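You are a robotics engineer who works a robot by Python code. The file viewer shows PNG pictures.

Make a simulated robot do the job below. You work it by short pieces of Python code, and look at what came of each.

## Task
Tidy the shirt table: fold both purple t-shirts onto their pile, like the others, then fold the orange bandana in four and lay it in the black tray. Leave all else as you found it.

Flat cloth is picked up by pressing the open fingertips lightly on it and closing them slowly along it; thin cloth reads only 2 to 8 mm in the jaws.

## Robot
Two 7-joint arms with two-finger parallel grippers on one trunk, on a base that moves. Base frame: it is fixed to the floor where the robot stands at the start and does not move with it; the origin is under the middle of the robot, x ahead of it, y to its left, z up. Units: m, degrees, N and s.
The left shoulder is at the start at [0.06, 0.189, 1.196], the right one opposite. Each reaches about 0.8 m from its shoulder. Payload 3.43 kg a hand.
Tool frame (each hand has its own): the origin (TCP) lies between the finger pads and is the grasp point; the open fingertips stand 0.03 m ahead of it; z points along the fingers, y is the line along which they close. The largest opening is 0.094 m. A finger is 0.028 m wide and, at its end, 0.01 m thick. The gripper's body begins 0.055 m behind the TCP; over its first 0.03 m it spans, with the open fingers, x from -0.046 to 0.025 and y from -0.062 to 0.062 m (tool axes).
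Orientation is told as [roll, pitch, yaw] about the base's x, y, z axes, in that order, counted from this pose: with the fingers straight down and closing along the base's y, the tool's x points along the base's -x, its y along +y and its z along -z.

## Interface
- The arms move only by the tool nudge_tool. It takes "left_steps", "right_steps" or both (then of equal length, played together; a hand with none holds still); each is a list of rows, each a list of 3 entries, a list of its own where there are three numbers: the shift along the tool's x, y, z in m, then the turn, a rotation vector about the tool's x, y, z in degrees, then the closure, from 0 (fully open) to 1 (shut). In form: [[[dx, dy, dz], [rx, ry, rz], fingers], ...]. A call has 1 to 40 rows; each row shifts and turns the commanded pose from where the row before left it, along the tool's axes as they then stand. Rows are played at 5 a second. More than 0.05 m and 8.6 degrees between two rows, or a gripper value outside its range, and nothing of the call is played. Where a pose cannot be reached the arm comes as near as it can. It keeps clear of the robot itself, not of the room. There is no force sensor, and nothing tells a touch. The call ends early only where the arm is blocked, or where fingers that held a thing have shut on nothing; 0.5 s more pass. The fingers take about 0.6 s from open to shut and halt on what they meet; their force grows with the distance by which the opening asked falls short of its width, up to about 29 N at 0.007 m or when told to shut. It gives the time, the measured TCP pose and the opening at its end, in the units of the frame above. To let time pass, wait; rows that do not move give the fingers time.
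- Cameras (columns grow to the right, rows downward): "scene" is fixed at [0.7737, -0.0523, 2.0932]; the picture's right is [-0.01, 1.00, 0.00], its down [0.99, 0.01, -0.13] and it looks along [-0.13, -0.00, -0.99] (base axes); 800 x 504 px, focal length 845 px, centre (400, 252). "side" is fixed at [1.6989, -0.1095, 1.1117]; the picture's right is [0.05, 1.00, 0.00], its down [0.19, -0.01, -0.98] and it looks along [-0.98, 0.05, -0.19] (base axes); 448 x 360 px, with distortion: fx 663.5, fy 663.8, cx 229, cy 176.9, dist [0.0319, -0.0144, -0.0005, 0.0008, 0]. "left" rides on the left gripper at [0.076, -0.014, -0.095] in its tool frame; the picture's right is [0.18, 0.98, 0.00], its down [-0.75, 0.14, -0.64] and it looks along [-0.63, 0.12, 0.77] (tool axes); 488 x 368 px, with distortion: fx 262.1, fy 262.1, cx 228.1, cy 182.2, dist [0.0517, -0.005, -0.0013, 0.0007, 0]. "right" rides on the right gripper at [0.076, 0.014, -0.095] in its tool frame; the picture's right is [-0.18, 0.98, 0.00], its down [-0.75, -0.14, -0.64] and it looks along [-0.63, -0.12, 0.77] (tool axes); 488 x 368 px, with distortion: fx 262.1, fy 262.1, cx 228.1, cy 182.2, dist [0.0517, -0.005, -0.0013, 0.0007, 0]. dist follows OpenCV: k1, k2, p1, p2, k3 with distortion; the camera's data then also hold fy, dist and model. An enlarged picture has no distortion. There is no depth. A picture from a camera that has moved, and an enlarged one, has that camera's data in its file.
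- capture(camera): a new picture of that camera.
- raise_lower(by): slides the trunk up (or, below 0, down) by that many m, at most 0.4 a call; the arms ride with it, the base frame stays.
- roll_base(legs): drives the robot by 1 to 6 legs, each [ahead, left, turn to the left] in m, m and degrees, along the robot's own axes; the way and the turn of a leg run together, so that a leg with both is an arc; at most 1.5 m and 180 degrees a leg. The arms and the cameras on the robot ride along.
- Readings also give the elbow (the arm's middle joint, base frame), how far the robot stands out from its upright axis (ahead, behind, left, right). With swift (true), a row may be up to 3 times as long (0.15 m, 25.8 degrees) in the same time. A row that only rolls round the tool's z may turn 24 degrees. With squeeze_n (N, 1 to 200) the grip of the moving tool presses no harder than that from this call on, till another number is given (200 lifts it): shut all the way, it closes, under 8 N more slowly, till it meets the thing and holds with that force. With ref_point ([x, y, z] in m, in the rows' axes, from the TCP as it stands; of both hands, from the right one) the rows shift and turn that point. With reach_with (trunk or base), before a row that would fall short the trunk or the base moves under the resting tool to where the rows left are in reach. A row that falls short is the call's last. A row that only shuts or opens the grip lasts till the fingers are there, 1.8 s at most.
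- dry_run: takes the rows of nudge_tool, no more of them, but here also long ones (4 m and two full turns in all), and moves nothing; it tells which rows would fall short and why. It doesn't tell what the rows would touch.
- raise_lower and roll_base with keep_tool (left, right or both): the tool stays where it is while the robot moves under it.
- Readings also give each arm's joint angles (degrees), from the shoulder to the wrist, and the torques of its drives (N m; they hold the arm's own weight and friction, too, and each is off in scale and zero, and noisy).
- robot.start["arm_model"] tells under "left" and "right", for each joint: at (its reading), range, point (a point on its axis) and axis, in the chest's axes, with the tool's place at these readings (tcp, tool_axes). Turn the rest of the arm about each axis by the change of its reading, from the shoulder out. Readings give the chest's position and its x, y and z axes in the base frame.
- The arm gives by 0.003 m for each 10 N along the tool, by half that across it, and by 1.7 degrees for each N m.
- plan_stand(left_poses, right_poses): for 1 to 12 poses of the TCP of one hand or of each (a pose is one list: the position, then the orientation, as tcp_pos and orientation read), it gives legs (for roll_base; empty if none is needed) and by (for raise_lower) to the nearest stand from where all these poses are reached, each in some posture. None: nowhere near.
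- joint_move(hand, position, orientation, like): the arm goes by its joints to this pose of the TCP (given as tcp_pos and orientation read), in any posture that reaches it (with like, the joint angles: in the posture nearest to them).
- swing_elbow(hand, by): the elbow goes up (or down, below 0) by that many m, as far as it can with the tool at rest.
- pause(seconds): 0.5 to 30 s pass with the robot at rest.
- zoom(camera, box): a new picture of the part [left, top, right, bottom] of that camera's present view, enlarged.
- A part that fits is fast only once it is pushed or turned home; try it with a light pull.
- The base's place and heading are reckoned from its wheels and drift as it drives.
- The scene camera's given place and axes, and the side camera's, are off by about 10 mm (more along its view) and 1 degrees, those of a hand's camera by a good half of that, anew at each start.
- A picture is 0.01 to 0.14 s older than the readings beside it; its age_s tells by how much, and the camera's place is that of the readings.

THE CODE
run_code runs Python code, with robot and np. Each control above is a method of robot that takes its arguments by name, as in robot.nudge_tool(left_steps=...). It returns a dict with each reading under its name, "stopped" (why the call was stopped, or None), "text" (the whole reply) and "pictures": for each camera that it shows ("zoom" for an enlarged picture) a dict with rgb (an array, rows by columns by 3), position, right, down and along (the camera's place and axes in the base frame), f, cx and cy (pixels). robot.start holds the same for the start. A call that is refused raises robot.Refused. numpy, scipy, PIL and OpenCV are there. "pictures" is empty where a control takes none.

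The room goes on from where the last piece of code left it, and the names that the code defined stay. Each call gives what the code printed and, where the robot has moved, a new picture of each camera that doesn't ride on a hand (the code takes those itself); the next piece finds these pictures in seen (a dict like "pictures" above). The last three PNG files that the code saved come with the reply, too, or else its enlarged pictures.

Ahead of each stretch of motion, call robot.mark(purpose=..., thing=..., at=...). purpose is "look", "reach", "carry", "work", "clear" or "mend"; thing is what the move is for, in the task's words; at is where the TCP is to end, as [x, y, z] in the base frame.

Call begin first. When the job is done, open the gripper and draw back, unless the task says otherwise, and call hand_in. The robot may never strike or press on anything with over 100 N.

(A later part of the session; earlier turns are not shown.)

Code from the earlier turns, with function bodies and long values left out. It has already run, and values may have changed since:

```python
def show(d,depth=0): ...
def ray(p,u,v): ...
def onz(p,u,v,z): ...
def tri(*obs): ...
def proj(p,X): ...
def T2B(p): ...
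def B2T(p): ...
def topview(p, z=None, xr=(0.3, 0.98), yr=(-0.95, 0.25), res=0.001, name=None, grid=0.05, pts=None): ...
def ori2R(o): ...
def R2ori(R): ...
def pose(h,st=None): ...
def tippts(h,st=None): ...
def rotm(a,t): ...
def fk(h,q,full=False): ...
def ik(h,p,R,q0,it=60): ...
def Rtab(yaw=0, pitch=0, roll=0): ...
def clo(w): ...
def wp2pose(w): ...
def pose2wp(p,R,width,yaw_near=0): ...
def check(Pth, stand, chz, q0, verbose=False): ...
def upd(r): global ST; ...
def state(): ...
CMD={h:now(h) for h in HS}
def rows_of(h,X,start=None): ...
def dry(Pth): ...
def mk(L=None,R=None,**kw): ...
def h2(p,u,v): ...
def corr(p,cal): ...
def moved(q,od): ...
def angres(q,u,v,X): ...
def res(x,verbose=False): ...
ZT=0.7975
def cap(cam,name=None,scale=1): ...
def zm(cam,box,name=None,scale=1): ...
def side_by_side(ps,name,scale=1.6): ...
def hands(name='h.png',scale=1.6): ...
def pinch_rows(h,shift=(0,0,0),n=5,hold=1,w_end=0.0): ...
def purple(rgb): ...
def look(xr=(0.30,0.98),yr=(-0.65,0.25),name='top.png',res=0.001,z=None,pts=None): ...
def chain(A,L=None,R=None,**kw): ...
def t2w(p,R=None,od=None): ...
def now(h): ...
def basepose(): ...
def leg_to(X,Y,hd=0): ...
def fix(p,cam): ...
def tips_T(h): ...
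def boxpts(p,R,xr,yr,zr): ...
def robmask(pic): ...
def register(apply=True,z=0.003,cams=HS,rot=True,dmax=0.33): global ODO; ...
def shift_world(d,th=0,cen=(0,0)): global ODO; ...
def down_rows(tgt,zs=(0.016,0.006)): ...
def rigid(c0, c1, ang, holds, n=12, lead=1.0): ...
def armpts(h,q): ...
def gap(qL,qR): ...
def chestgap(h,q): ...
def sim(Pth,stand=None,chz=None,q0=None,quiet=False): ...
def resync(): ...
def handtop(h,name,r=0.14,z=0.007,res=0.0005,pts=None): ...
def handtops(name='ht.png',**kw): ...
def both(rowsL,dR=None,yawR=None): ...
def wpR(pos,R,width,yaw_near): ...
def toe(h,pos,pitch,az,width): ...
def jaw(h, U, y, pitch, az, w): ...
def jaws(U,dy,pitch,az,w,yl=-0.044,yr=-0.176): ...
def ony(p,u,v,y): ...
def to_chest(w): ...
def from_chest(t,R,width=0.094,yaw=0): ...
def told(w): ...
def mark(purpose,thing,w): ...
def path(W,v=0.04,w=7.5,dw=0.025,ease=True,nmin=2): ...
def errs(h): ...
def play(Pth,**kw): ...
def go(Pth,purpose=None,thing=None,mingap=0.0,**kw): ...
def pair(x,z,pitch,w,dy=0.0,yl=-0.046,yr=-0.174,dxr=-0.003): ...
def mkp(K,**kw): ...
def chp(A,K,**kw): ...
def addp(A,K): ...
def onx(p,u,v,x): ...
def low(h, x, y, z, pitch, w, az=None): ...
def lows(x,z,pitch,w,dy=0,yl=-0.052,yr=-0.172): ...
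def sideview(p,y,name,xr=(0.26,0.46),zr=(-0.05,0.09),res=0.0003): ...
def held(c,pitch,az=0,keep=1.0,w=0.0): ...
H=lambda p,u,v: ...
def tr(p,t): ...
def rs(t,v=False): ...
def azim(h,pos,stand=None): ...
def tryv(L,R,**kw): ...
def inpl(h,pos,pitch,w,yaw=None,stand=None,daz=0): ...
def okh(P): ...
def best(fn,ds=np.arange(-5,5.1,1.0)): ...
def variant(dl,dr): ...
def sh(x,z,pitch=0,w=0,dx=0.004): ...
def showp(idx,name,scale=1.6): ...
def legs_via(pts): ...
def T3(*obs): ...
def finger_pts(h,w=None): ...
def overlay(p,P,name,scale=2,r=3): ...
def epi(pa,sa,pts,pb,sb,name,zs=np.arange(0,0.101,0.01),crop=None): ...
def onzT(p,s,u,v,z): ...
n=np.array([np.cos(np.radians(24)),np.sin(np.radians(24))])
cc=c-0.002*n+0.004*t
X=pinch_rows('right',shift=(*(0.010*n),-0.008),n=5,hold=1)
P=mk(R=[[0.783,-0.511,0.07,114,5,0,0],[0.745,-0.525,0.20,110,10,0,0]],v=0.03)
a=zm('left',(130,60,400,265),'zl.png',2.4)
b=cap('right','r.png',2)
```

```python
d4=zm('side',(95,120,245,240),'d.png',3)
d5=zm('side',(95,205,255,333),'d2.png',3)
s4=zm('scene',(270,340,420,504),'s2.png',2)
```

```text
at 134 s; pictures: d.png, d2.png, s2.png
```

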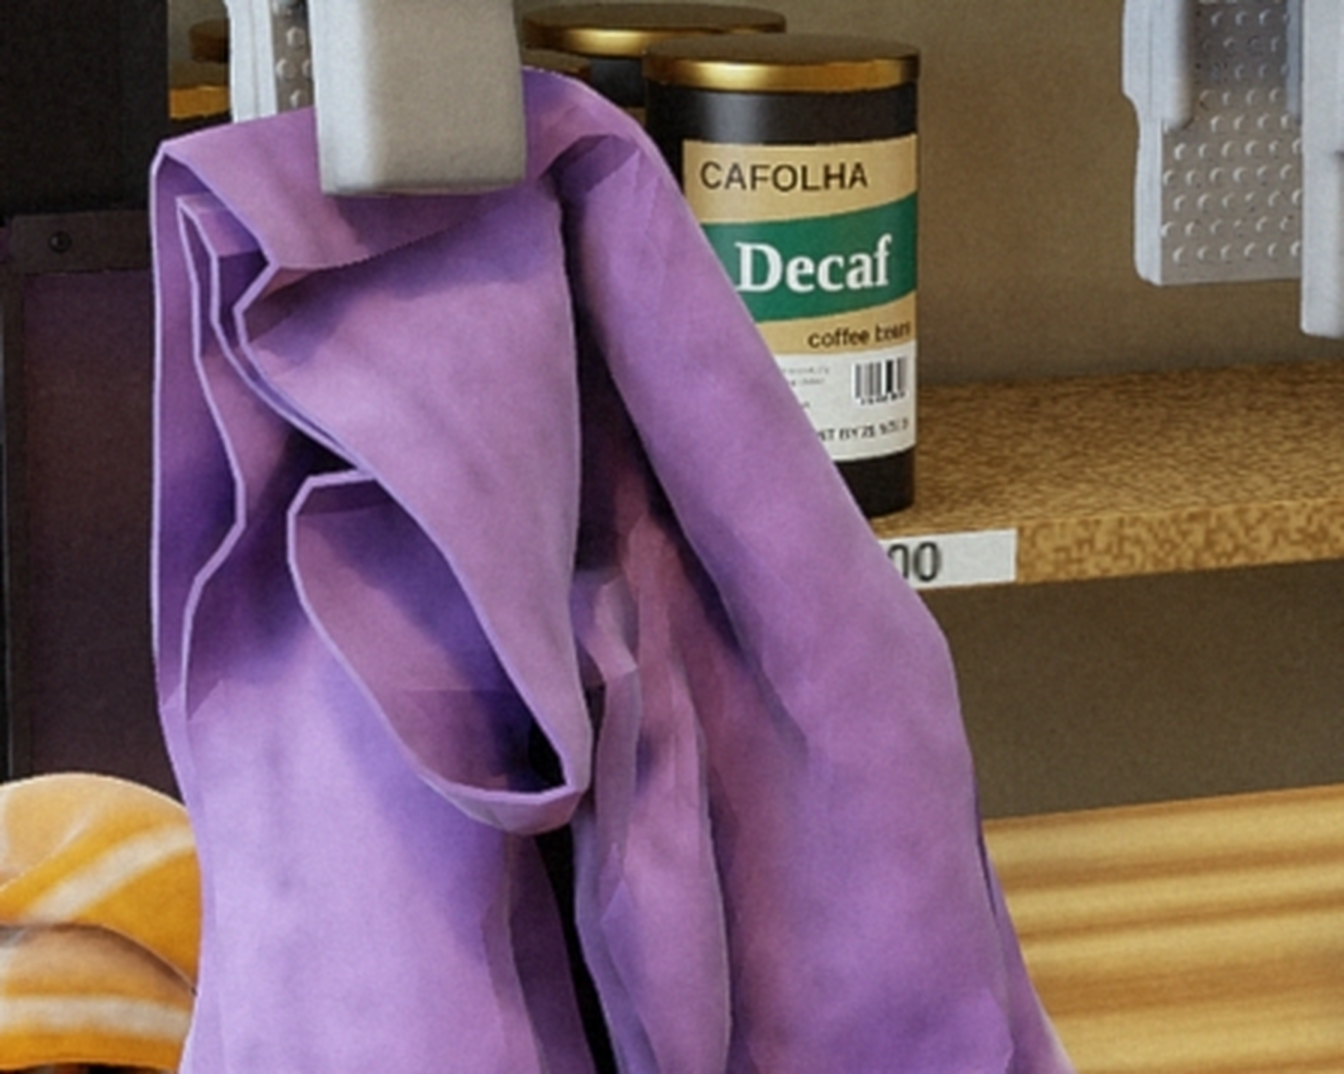

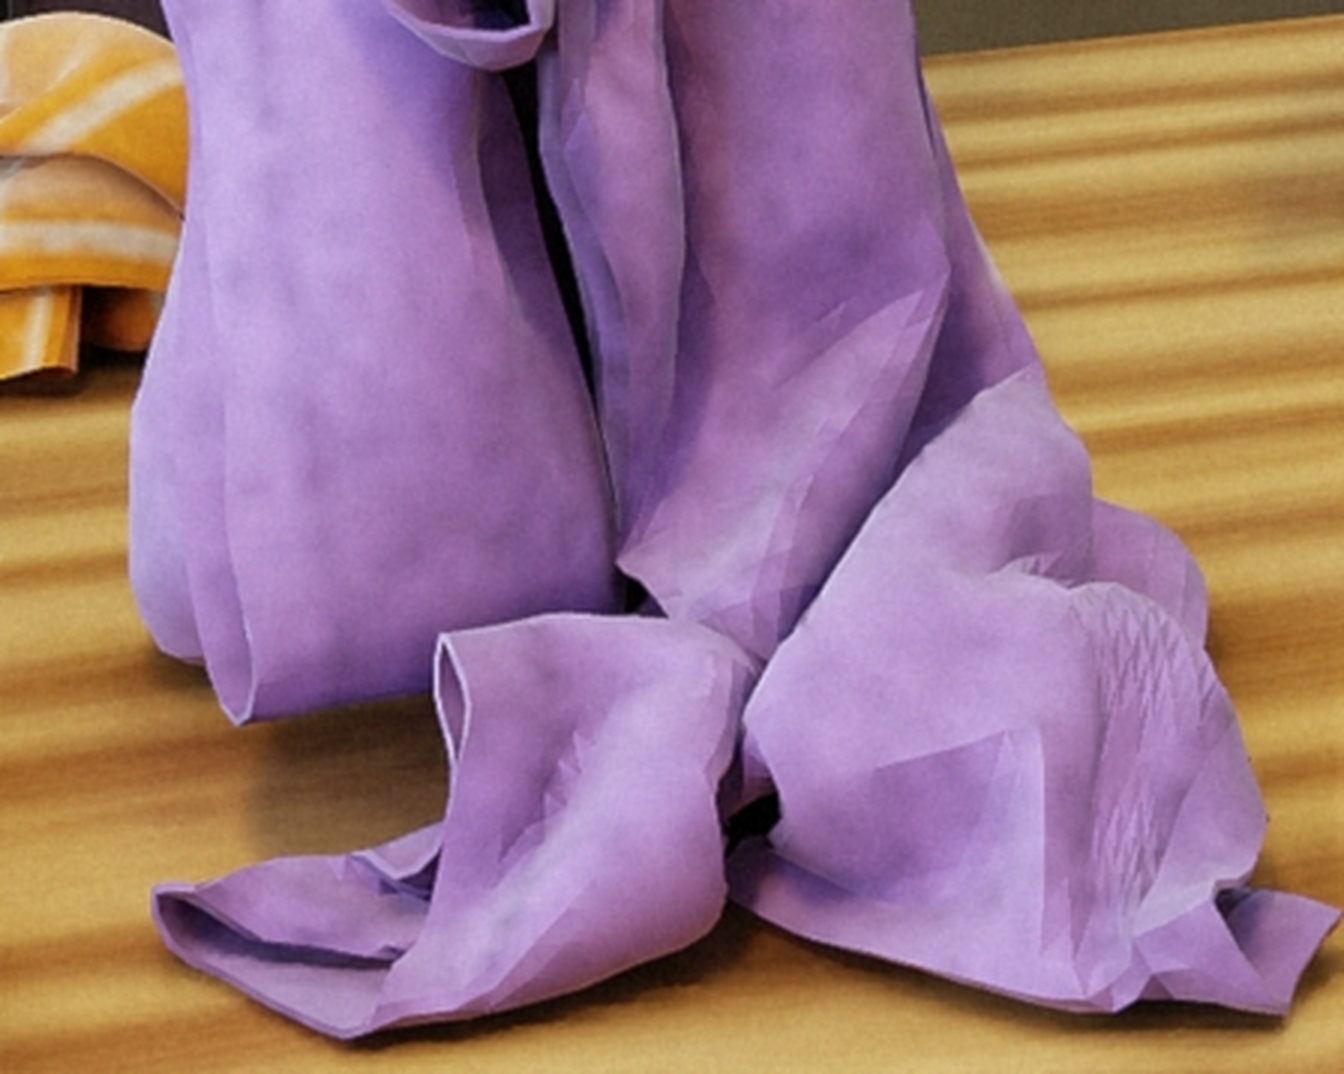

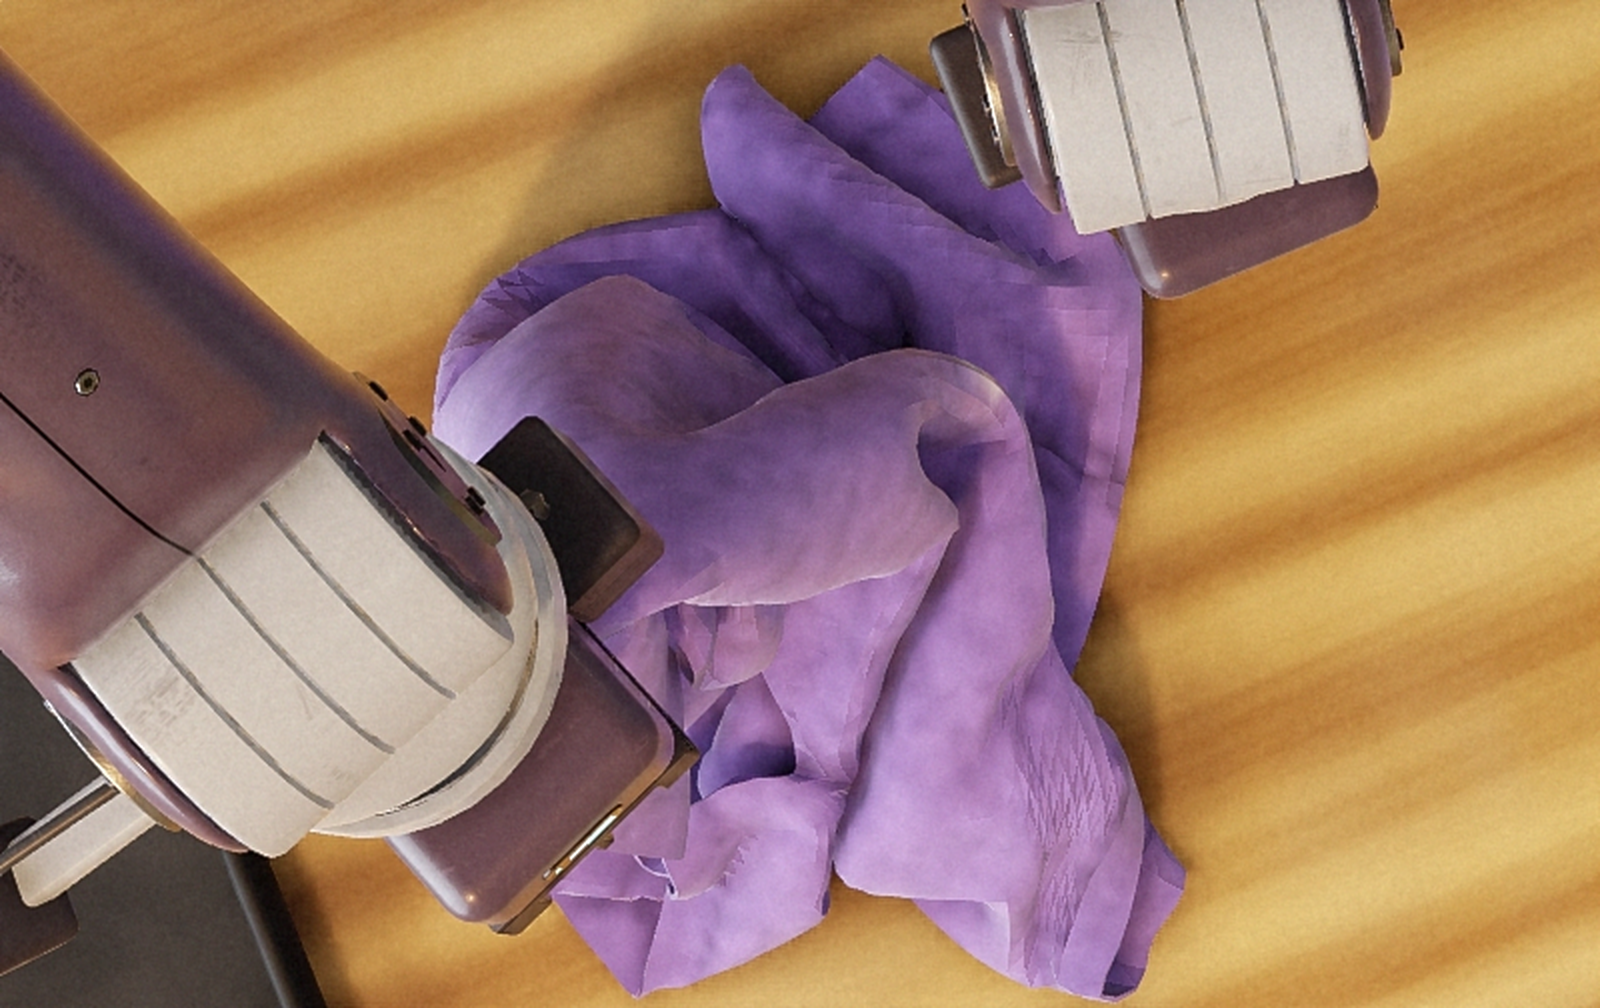

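```python
print('D',T3((d5,3,240,722),(b,2,465,48)))
print('C',T3((d4,3,570,800),(s4,2,685,858)))
for nm,u,v,z in [('tip',880,55,0.006),('cuff/pleat',810,125,0.006),('seam',945,95,0.006),('pleat tip',735,65,0.02),('pleat',930,205,0.02),('kink',1140,285,0.006),('shoulder',1120,485,0.006)]:
    print(nm,onzT(s4,2,u,v,z))
for nm,u,v,z in [('tip',250,258,0.006),('cuff/pleat',278,345,0.006),('seam',400,190,0.006),('pleat tip',200,360,0.02),('pleat',440,290,0.02),('kink',565,167,0.006),('shoulder',700,268,0.006)]:
    print('L',nm,onzT(a,2.4,u,v,z))
for R_ in ([CMD['right']]*2,[[0.74,-0.545,0.205,108,10,0,0],[0.735,-0.565,0.21,105,10,0,0]]):
    P=mk(L=[[0.672,-0.395,0.10,-70,0,0,0.042],[0.668,-0.418,0.002,-63,0,0,0.04]],R=R_); sim(P)
```

```text
D (array([ 0.7769, -0.557 ,  0.0294]), array([3., 3.]))
C (array([ 0.7952, -0.5225,  0.1286]), array([1.1, 1.1]))
tip [ 0.6482 -0.4228  0.006 ]
cuff/pleat [ 0.6571 -0.4451  0.006 ]
seam [ 0.6634 -0.412   0.006 ]
pleat tip [ 0.637  -0.4554  0.02  ]
pleat [ 0.6865 -0.4251  0.02  ]
kink [ 0.7243 -0.3863  0.006 ]
shoulder [ 0.7664 -0.4096  0.006 ]
L tip [ 0.6499 -0.4196  0.006 ]
L cuff/pleat [ 0.6589 -0.445   0.006 ]
L seam [ 0.6865 -0.3953  0.006 ]
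L pleat tip [ 0.6394 -0.4441  0.02  ]
L pleat [ 0.6995 -0.4142  0.02  ]
L kink [ 0.7265 -0.3832  0.006 ]
L shoulder [ 0.7683 -0.4051  0.006 ]
SIM n 7 ik {'left': 0.0002, 'right': 0.0001} arm gap [0.065 0.06  0.049 0.037 0.033 0.042 0.045] chest gap {'left': 0.214, 'right': 0.237}
SIM n 7 ik {'left': 0.0002, 'right': 0.0001} arm gap [0.067 0.067 0.061 0.056 0.059 0.071 0.077] chest gap {'left': 0.214, 'right': 0.229}
at 134 s; pictures: none, as the robot has not moved
```

```python
tg=[0.676,-0.4125,0.002,-56,0,0,0.037]
P=mk(L=[[0.676,-0.395,0.09,-68,0,0,0.04]]+down_rows(tg,(0.025,0.008)),v=0.035)
go(P,'reach','crumpled purple t-shirt, sleeve tip')
a=zm('left',(130,40,330,200),'zl.png',2.4)
```

```text
SIM n 7 ik {'left': 0.0003, 'right': 0.0001} arm gap [0.065 0.058 0.047 0.036 0.031 0.041 0.046] chest gap {'left': 0.214, 'right': 0.237}
DRY: every row is in reach
left cmd [  0.676  -0.412   0.002 -56.     -0.     -0.      0.037] err mm [-0.4 -0.1  0.8] deg 0.0 w 0.0374 q [-18  58  25  72   0  25 -38] tau [-0.96, -21.63, -11.1, -3.3]
at 136 s; pictures: scene, side, zl.png
```

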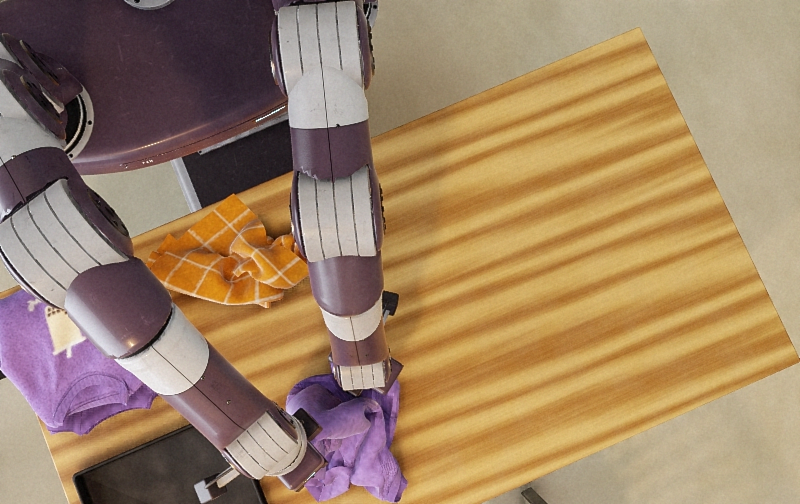

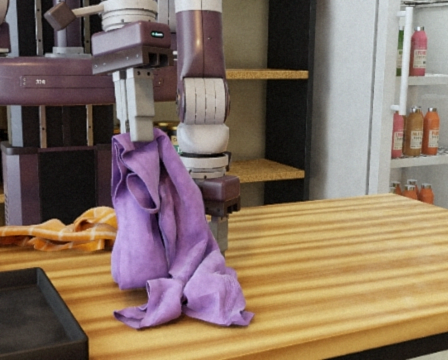

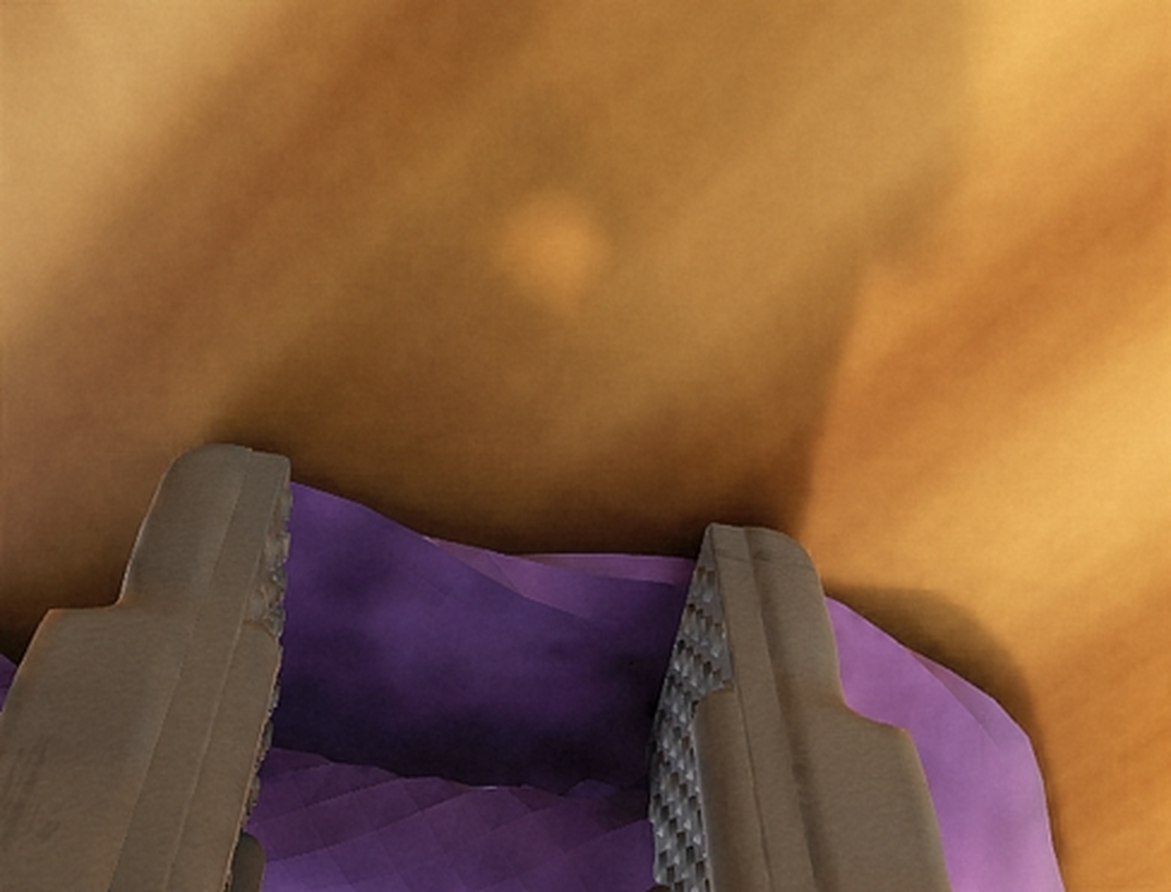

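```python
u_=np.array([np.cos(np.radians(34)),np.sin(np.radians(34))])
X=pinch_rows('left',shift=(*(0.010*u_),0),n=5,hold=1); X[:,2]=0.0008
play({'left':X})
a=zm('left',(130,40,330,200),'zl.png',2.4)
```

```text
left cmd [  0.684  -0.407   0.001 -56.     -0.     -0.      0.   ] err mm [-0.4 -0.2  1.8] deg 0.4 w 0.0038 q [-16  59  24  70   0  27 -38] tau [-0.63, -20.06, -11.29, -3.89]
at 138 s; pictures: scene, side, zl.png
```

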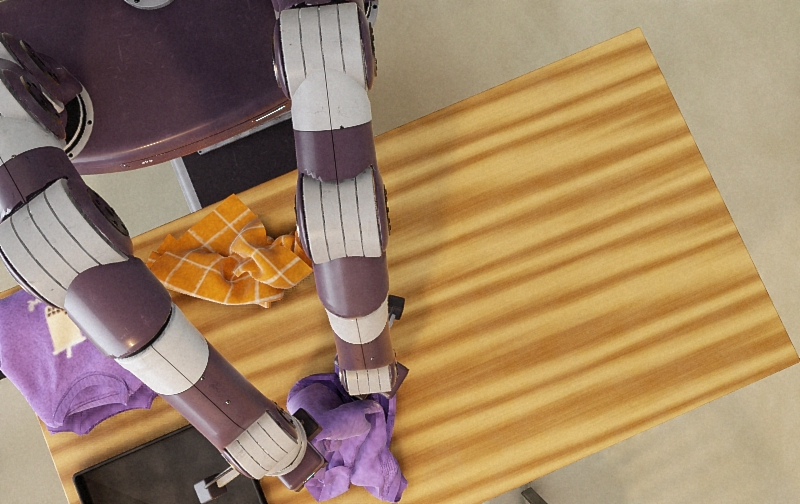

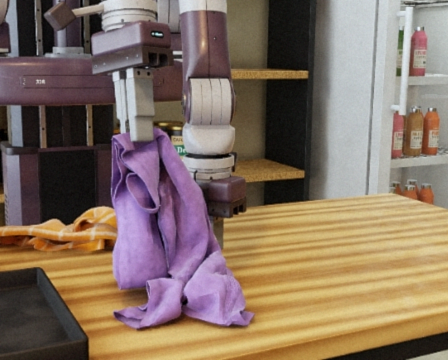

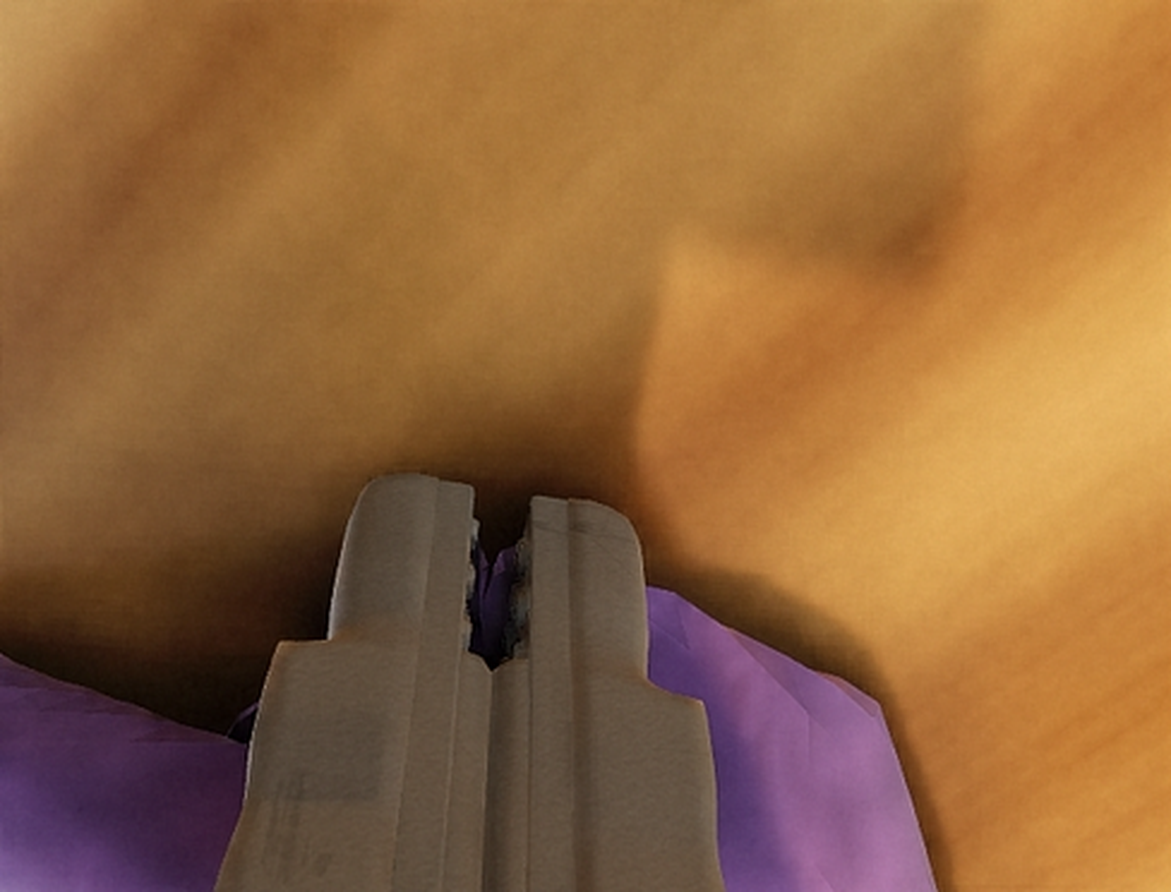

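```python
P=mk(L=[[0.678,-0.39,0.03,-60,0,0,0],[0.62,-0.22,0.06,-80,0,0,0]],R=[[0.735,-0.525,0.204,108,9,0,0],[0.635,-0.52,0.205,95,3,0,0]],v=0.035)
go(P,'work','crumpled purple t-shirt: spread it')
d=zm('side',(60,110,380,345),'d.png',2.6)
ps=hands('h.png')
s=look((0.45,0.95),(-0.70,-0.10),'top.png',0.0006,0.02)
```

```text
SIM n 8 ik {'left': 0.0003, 'right': 0.0003} arm gap [0.048 0.061 0.083 0.107 0.132 0.158 0.184 0.196] chest gap {'left': 0.221, 'right': 0.188}
DRY: every row is in reach
left cmd [  0.62  -0.22   0.06 -80.    -0.    -0.     0.  ] err mm [-0.8  0.9 -0.3] deg 0.3 w 0.0036 q [  9  37  33  93   0  16 -88] tau [-1.36, -19.49, -11.38, -3.1]
right cmd [ 0.635 -0.52   0.205 95.     3.    -0.     0.   ] err mm [-0.7  0.8  0.8] deg 0.3 w 0.0066 q [-20  23  22  96  -2  35 -75] tau [-0.72, -15.93, -13.45, -3.6]
at 141 s; pictures: scene, side, d.png, h.png, top.png
```

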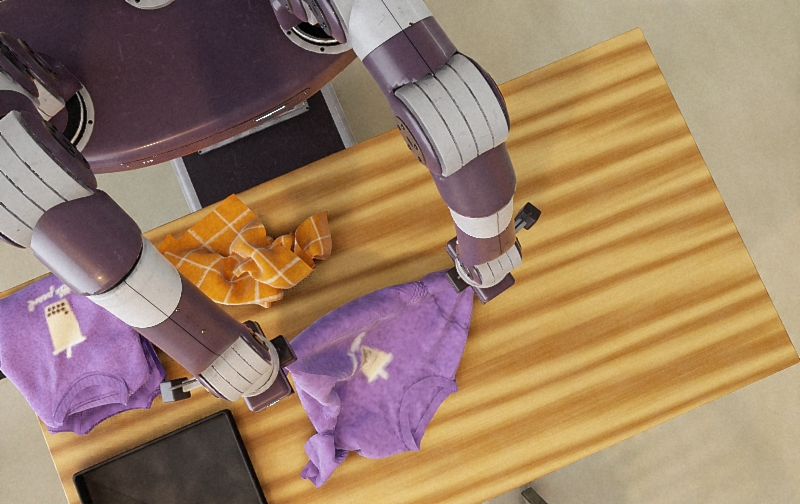

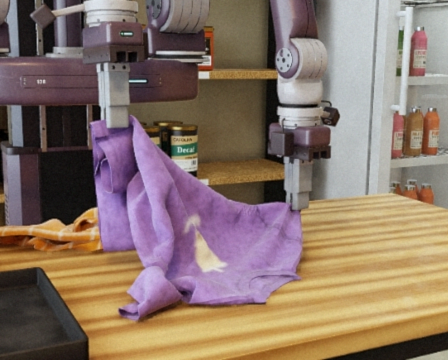

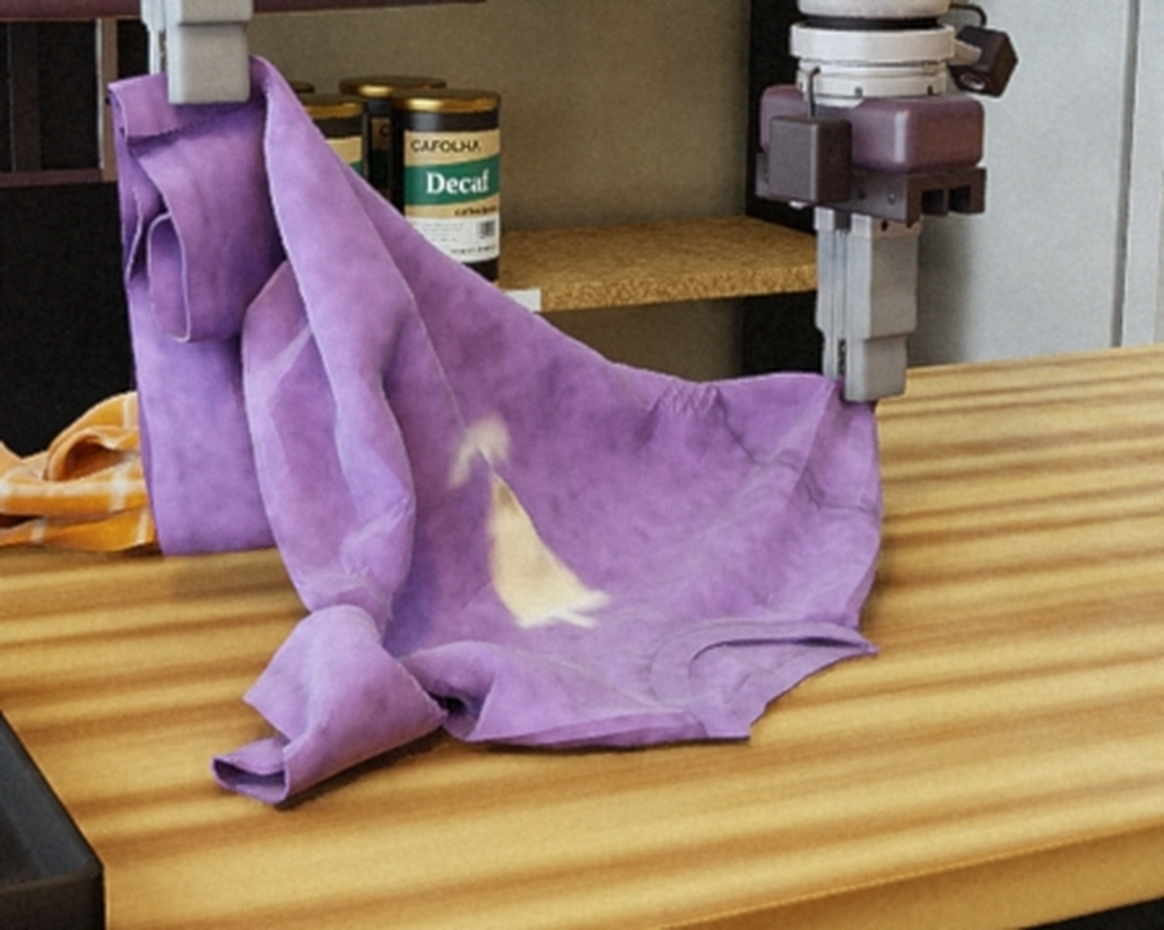

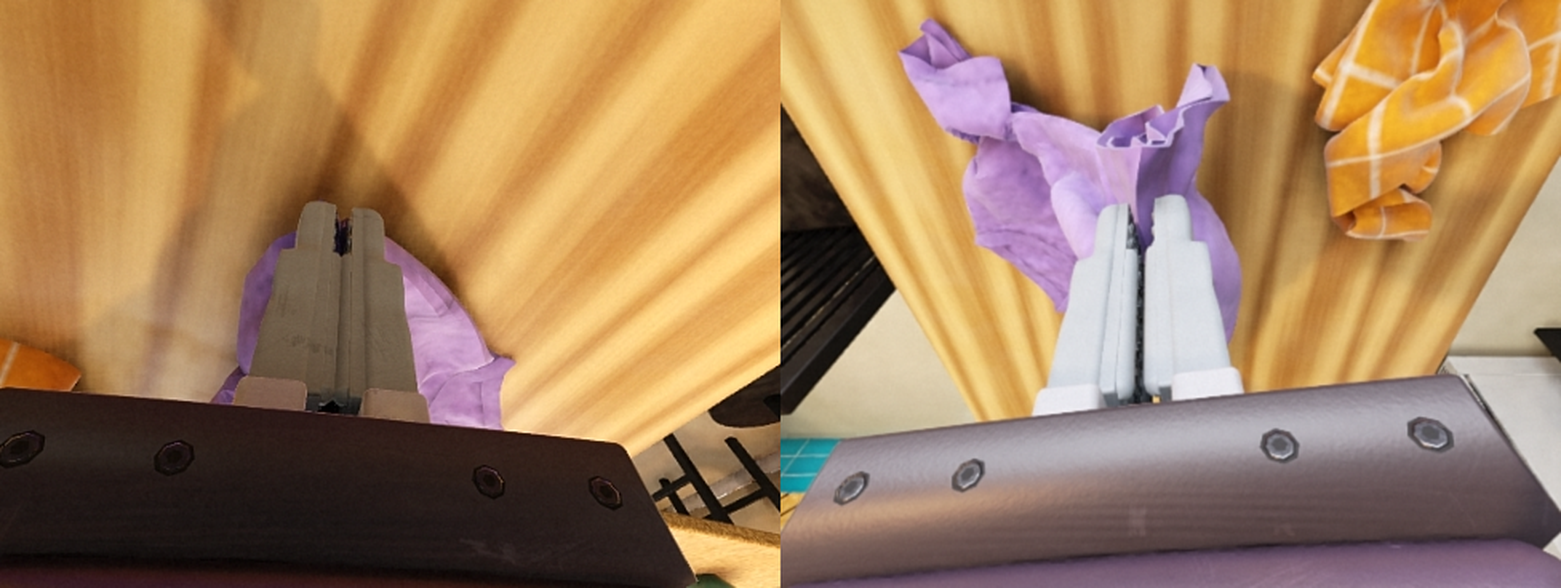

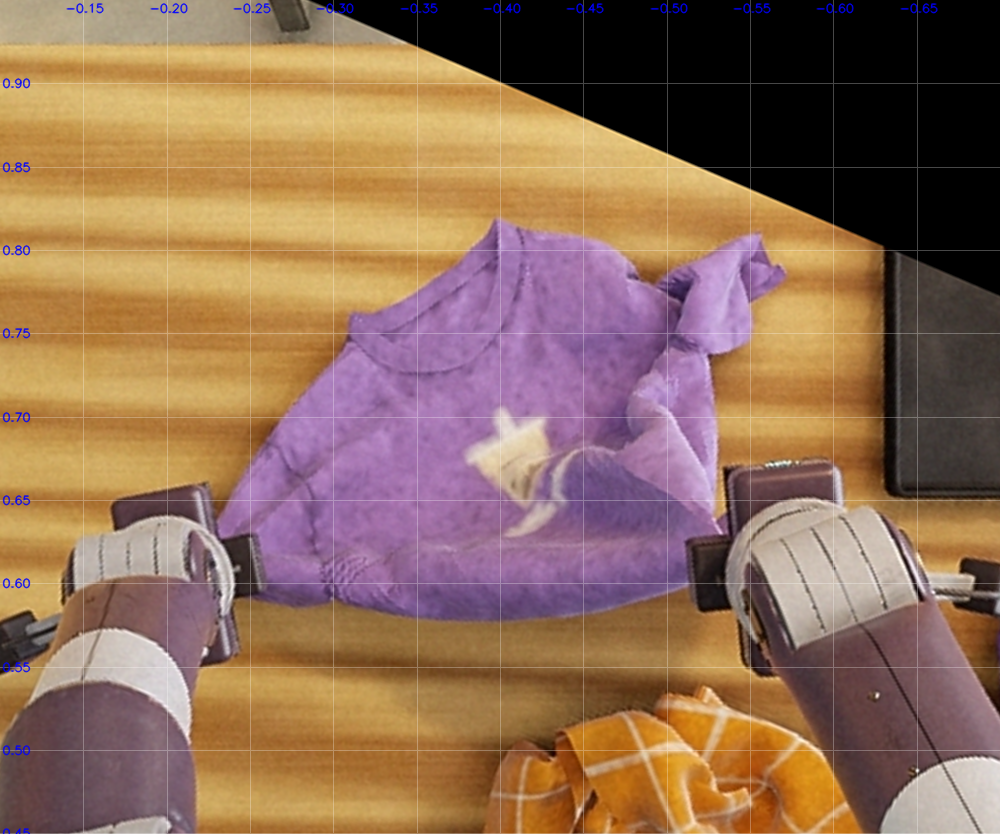

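```python
print('D',T3((d,2.6,163,553),(ps[1],1.6,425,67)))
P=mk(R=[[0.643,-0.522,0.172,95,3,0,0],[0.695,-0.522,0.10,94,4,0,0],[0.745,-0.52,0.035,92,5,0,0]],v=0.03)
go(P,'work','crumpled purple t-shirt: lay the hem out')
b=cap('right','r.png',2)
d=zm('side',(60,150,380,345),'d.png',2.6)
```

```text
D (array([ 0.6064, -0.5323,  0.0271]), array([3.4, 3.4]))
SIM n 8 ik {'left': 0.0001, 'right': 0.0} arm gap [0.199 0.203 0.203 0.199 0.199 0.202 0.208 0.212] chest gap {'left': 0.222, 'right': 0.197}
DRY: every row is in reach
right cmd [ 0.745 -0.52   0.035 92.     5.    -0.     0.   ] err mm [-1.3  0.2 -0.2] deg 0.4 w 0.0065 q [-16  62  18  63  -2  33 -75] tau [-0.92, -23.38, -14.03, -3.31]
at 143 s; pictures: scene, side, r.png, d.png
```

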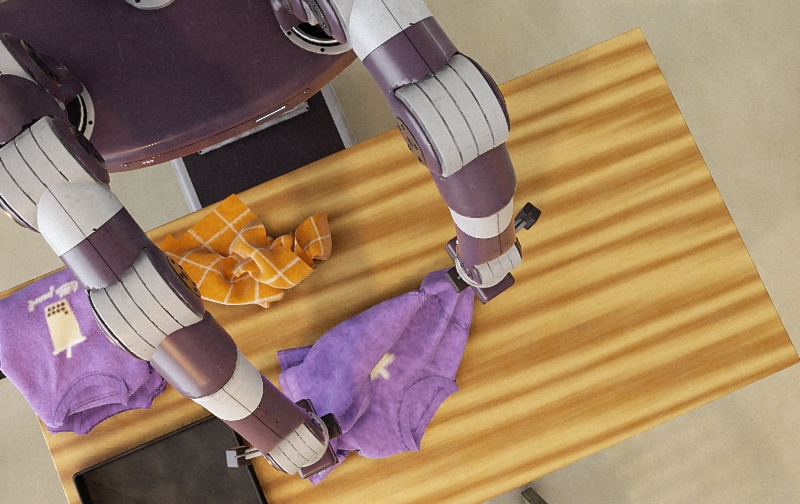

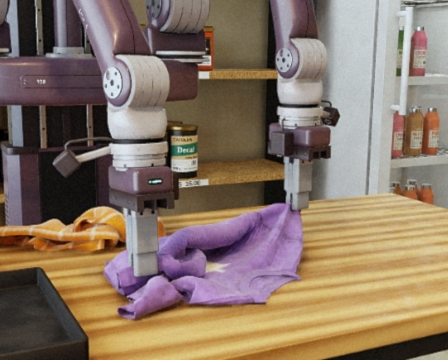

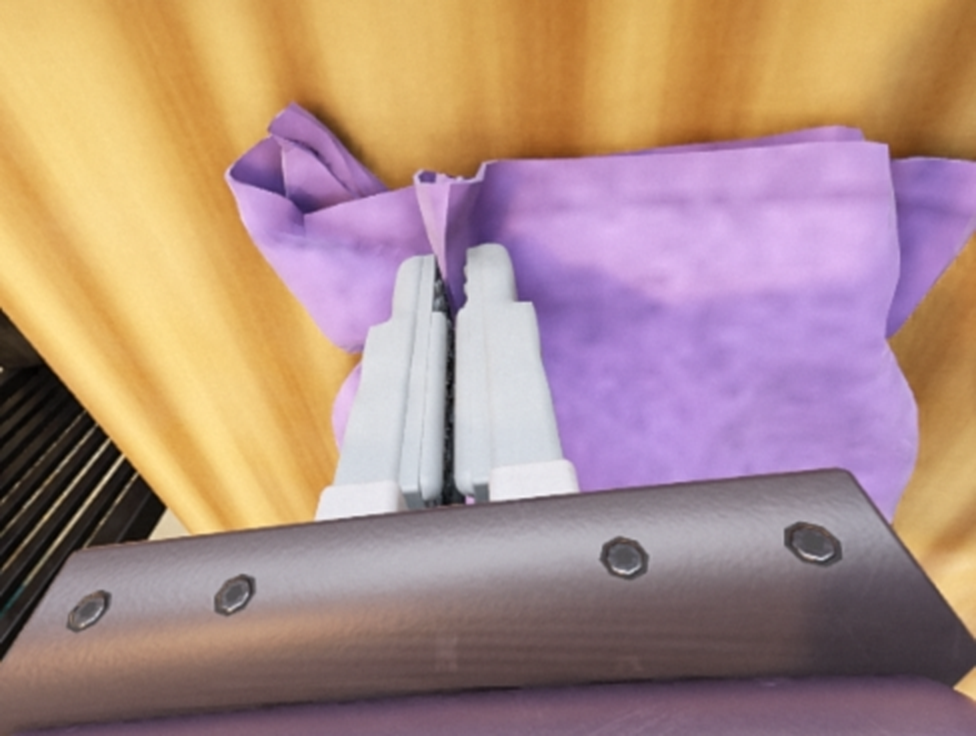

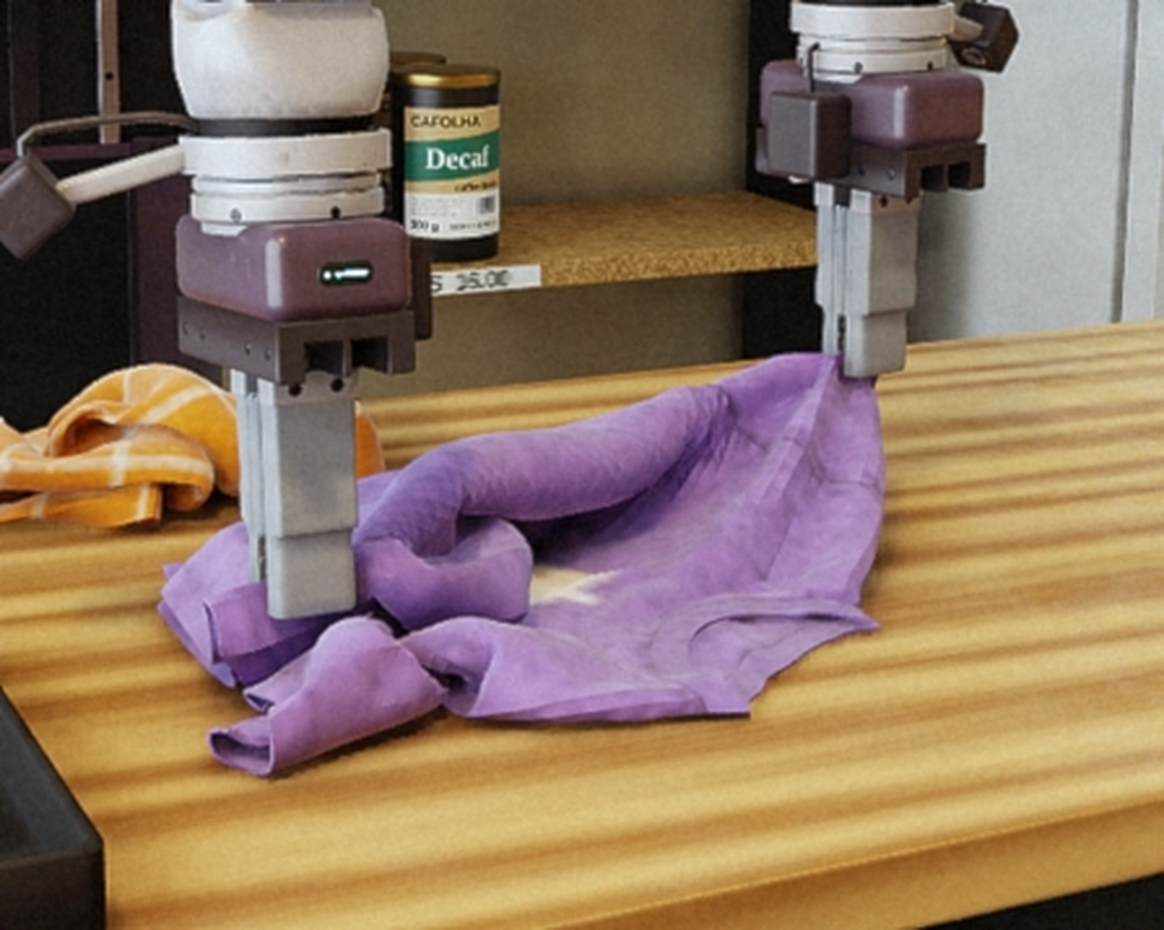

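```python
s5=zm('scene',(255,310,375,410),'s2.png',1.6)
topview(s5,z=ZT+0.01,xr=(0.55,0.72),yr=(-0.60,-0.40),res=0.0002,name='top.png',grid=0.01)
zb=zm('right',(330,30,488,200),'zr.png',2)
```

```text
at 143 s; pictures: s2.png, top.png, zr.png
```

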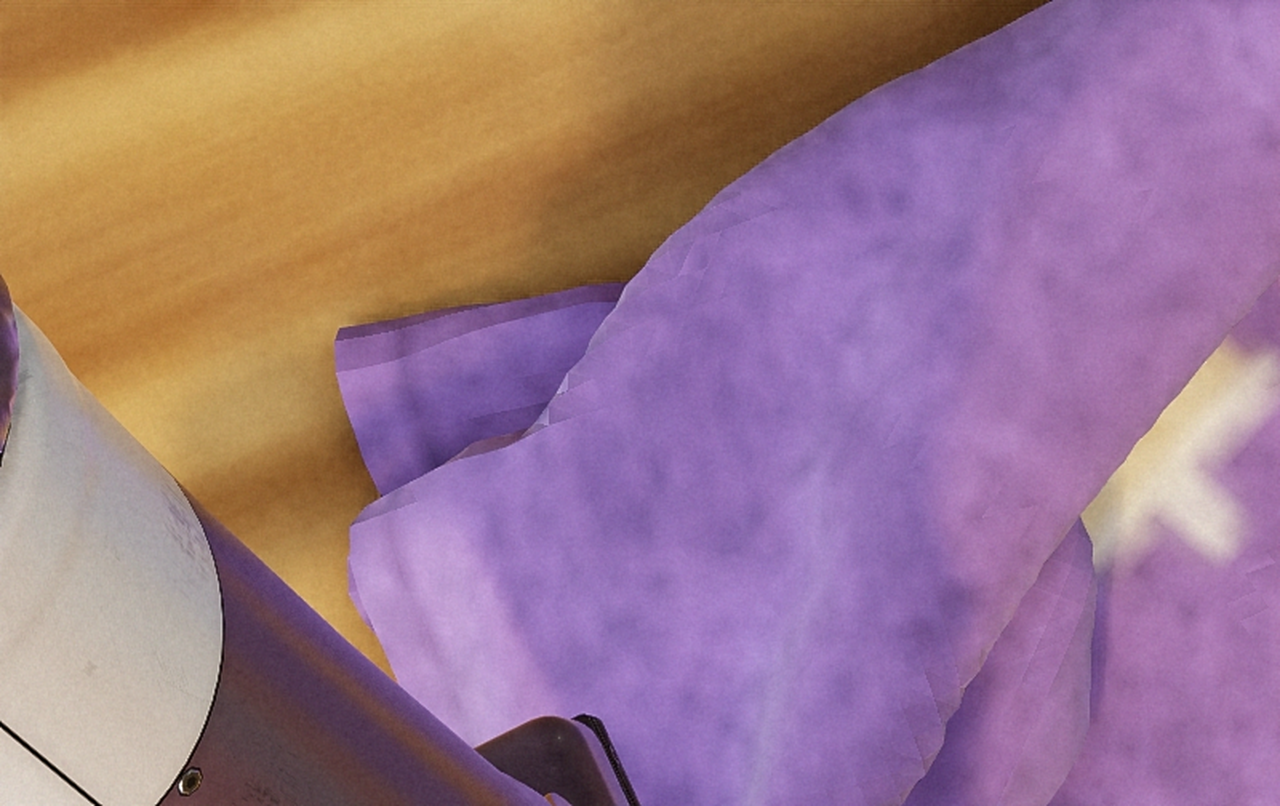

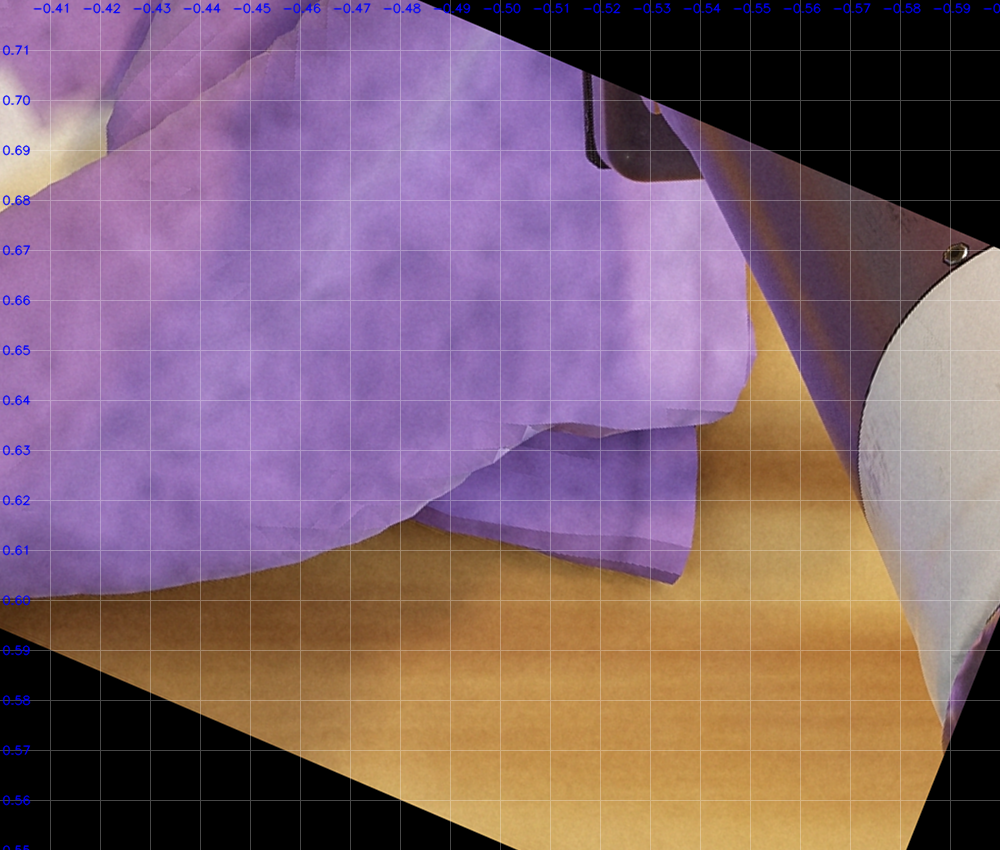

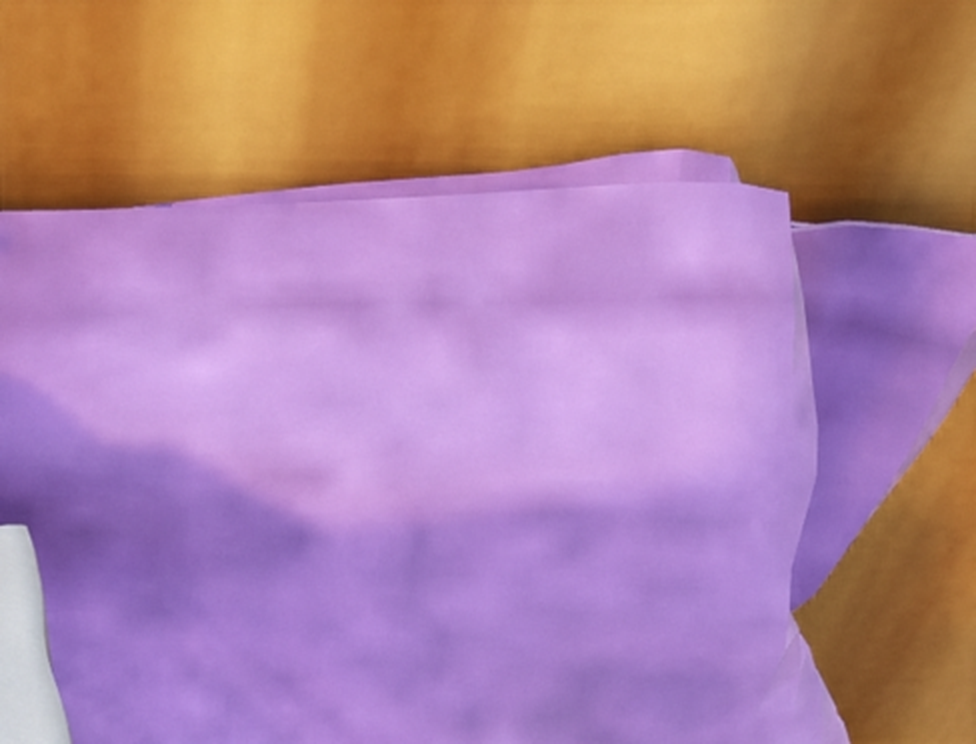

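```python
P=mk(R=[[0.778,-0.52,0.04,92,6,0,0]],v=0.025)
X=P['right']; l=X[-1].copy()
P={'right':np.vstack([X,[*l[:6],0.02],[*l[:2],0.05,*l[3:6],0.036]])}
P=chain(P,R=[[0.755,-0.522,0.095,90,4,0,0.036],[0.65,-0.522,0.085,84,0,0,0.036],[0.622,-0.52,0.05,80,0,0,0.036]],v=0.04)
mark('work','crumpled purple t-shirt: lay the hem out',l)
o,g,cg=sim(P); dry(P)
n1=len(X)+2
play({'right':P['right'][:n1]})
mark('reach','crumpled purple t-shirt, hem corner',[0.622,-0.52,0.002,80,0,0,0.036])
play({'right':P['right'][n1:]})
b=cap('right','r.png',2)
topview(b,z=ZT+0.005,xr=(0.55,0.72),yr=(-0.60,-0.40),res=0.0002,name='top.png',grid=0.01,pts=[p[:2] for p in tips_T('right')])
```

```text
SIM n 12 ik {'left': 0.0, 'right': 0.0003} arm gap [0.215 0.222 0.226 0.226 0.225 0.224 0.22  0.208 0.198 0.192 0.188 0.187] chest gap {'left': 0.222, 'right': 0.214}
DRY: every row is in reach
right cmd [ 0.778 -0.52   0.05  92.     6.     0.     0.036] err mm [-0.3  0.4  0.1] deg 0.3 w 0.0355 q [-15  66  14  56  -2  38 -76] tau [-0.86, -23.36, -15.08, -3.79]
right cmd [ 0.622 -0.52   0.05  80.    -0.    -0.     0.036] err mm [-0.7 -0.1  0.6] deg 0.3 w 0.0355 q [-20  42  30  87   0  20 -61] tau [-1.19, -19.03, -11.8, -2.06]
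at 147 s; pictures: scene, side, r.png, top.png
```

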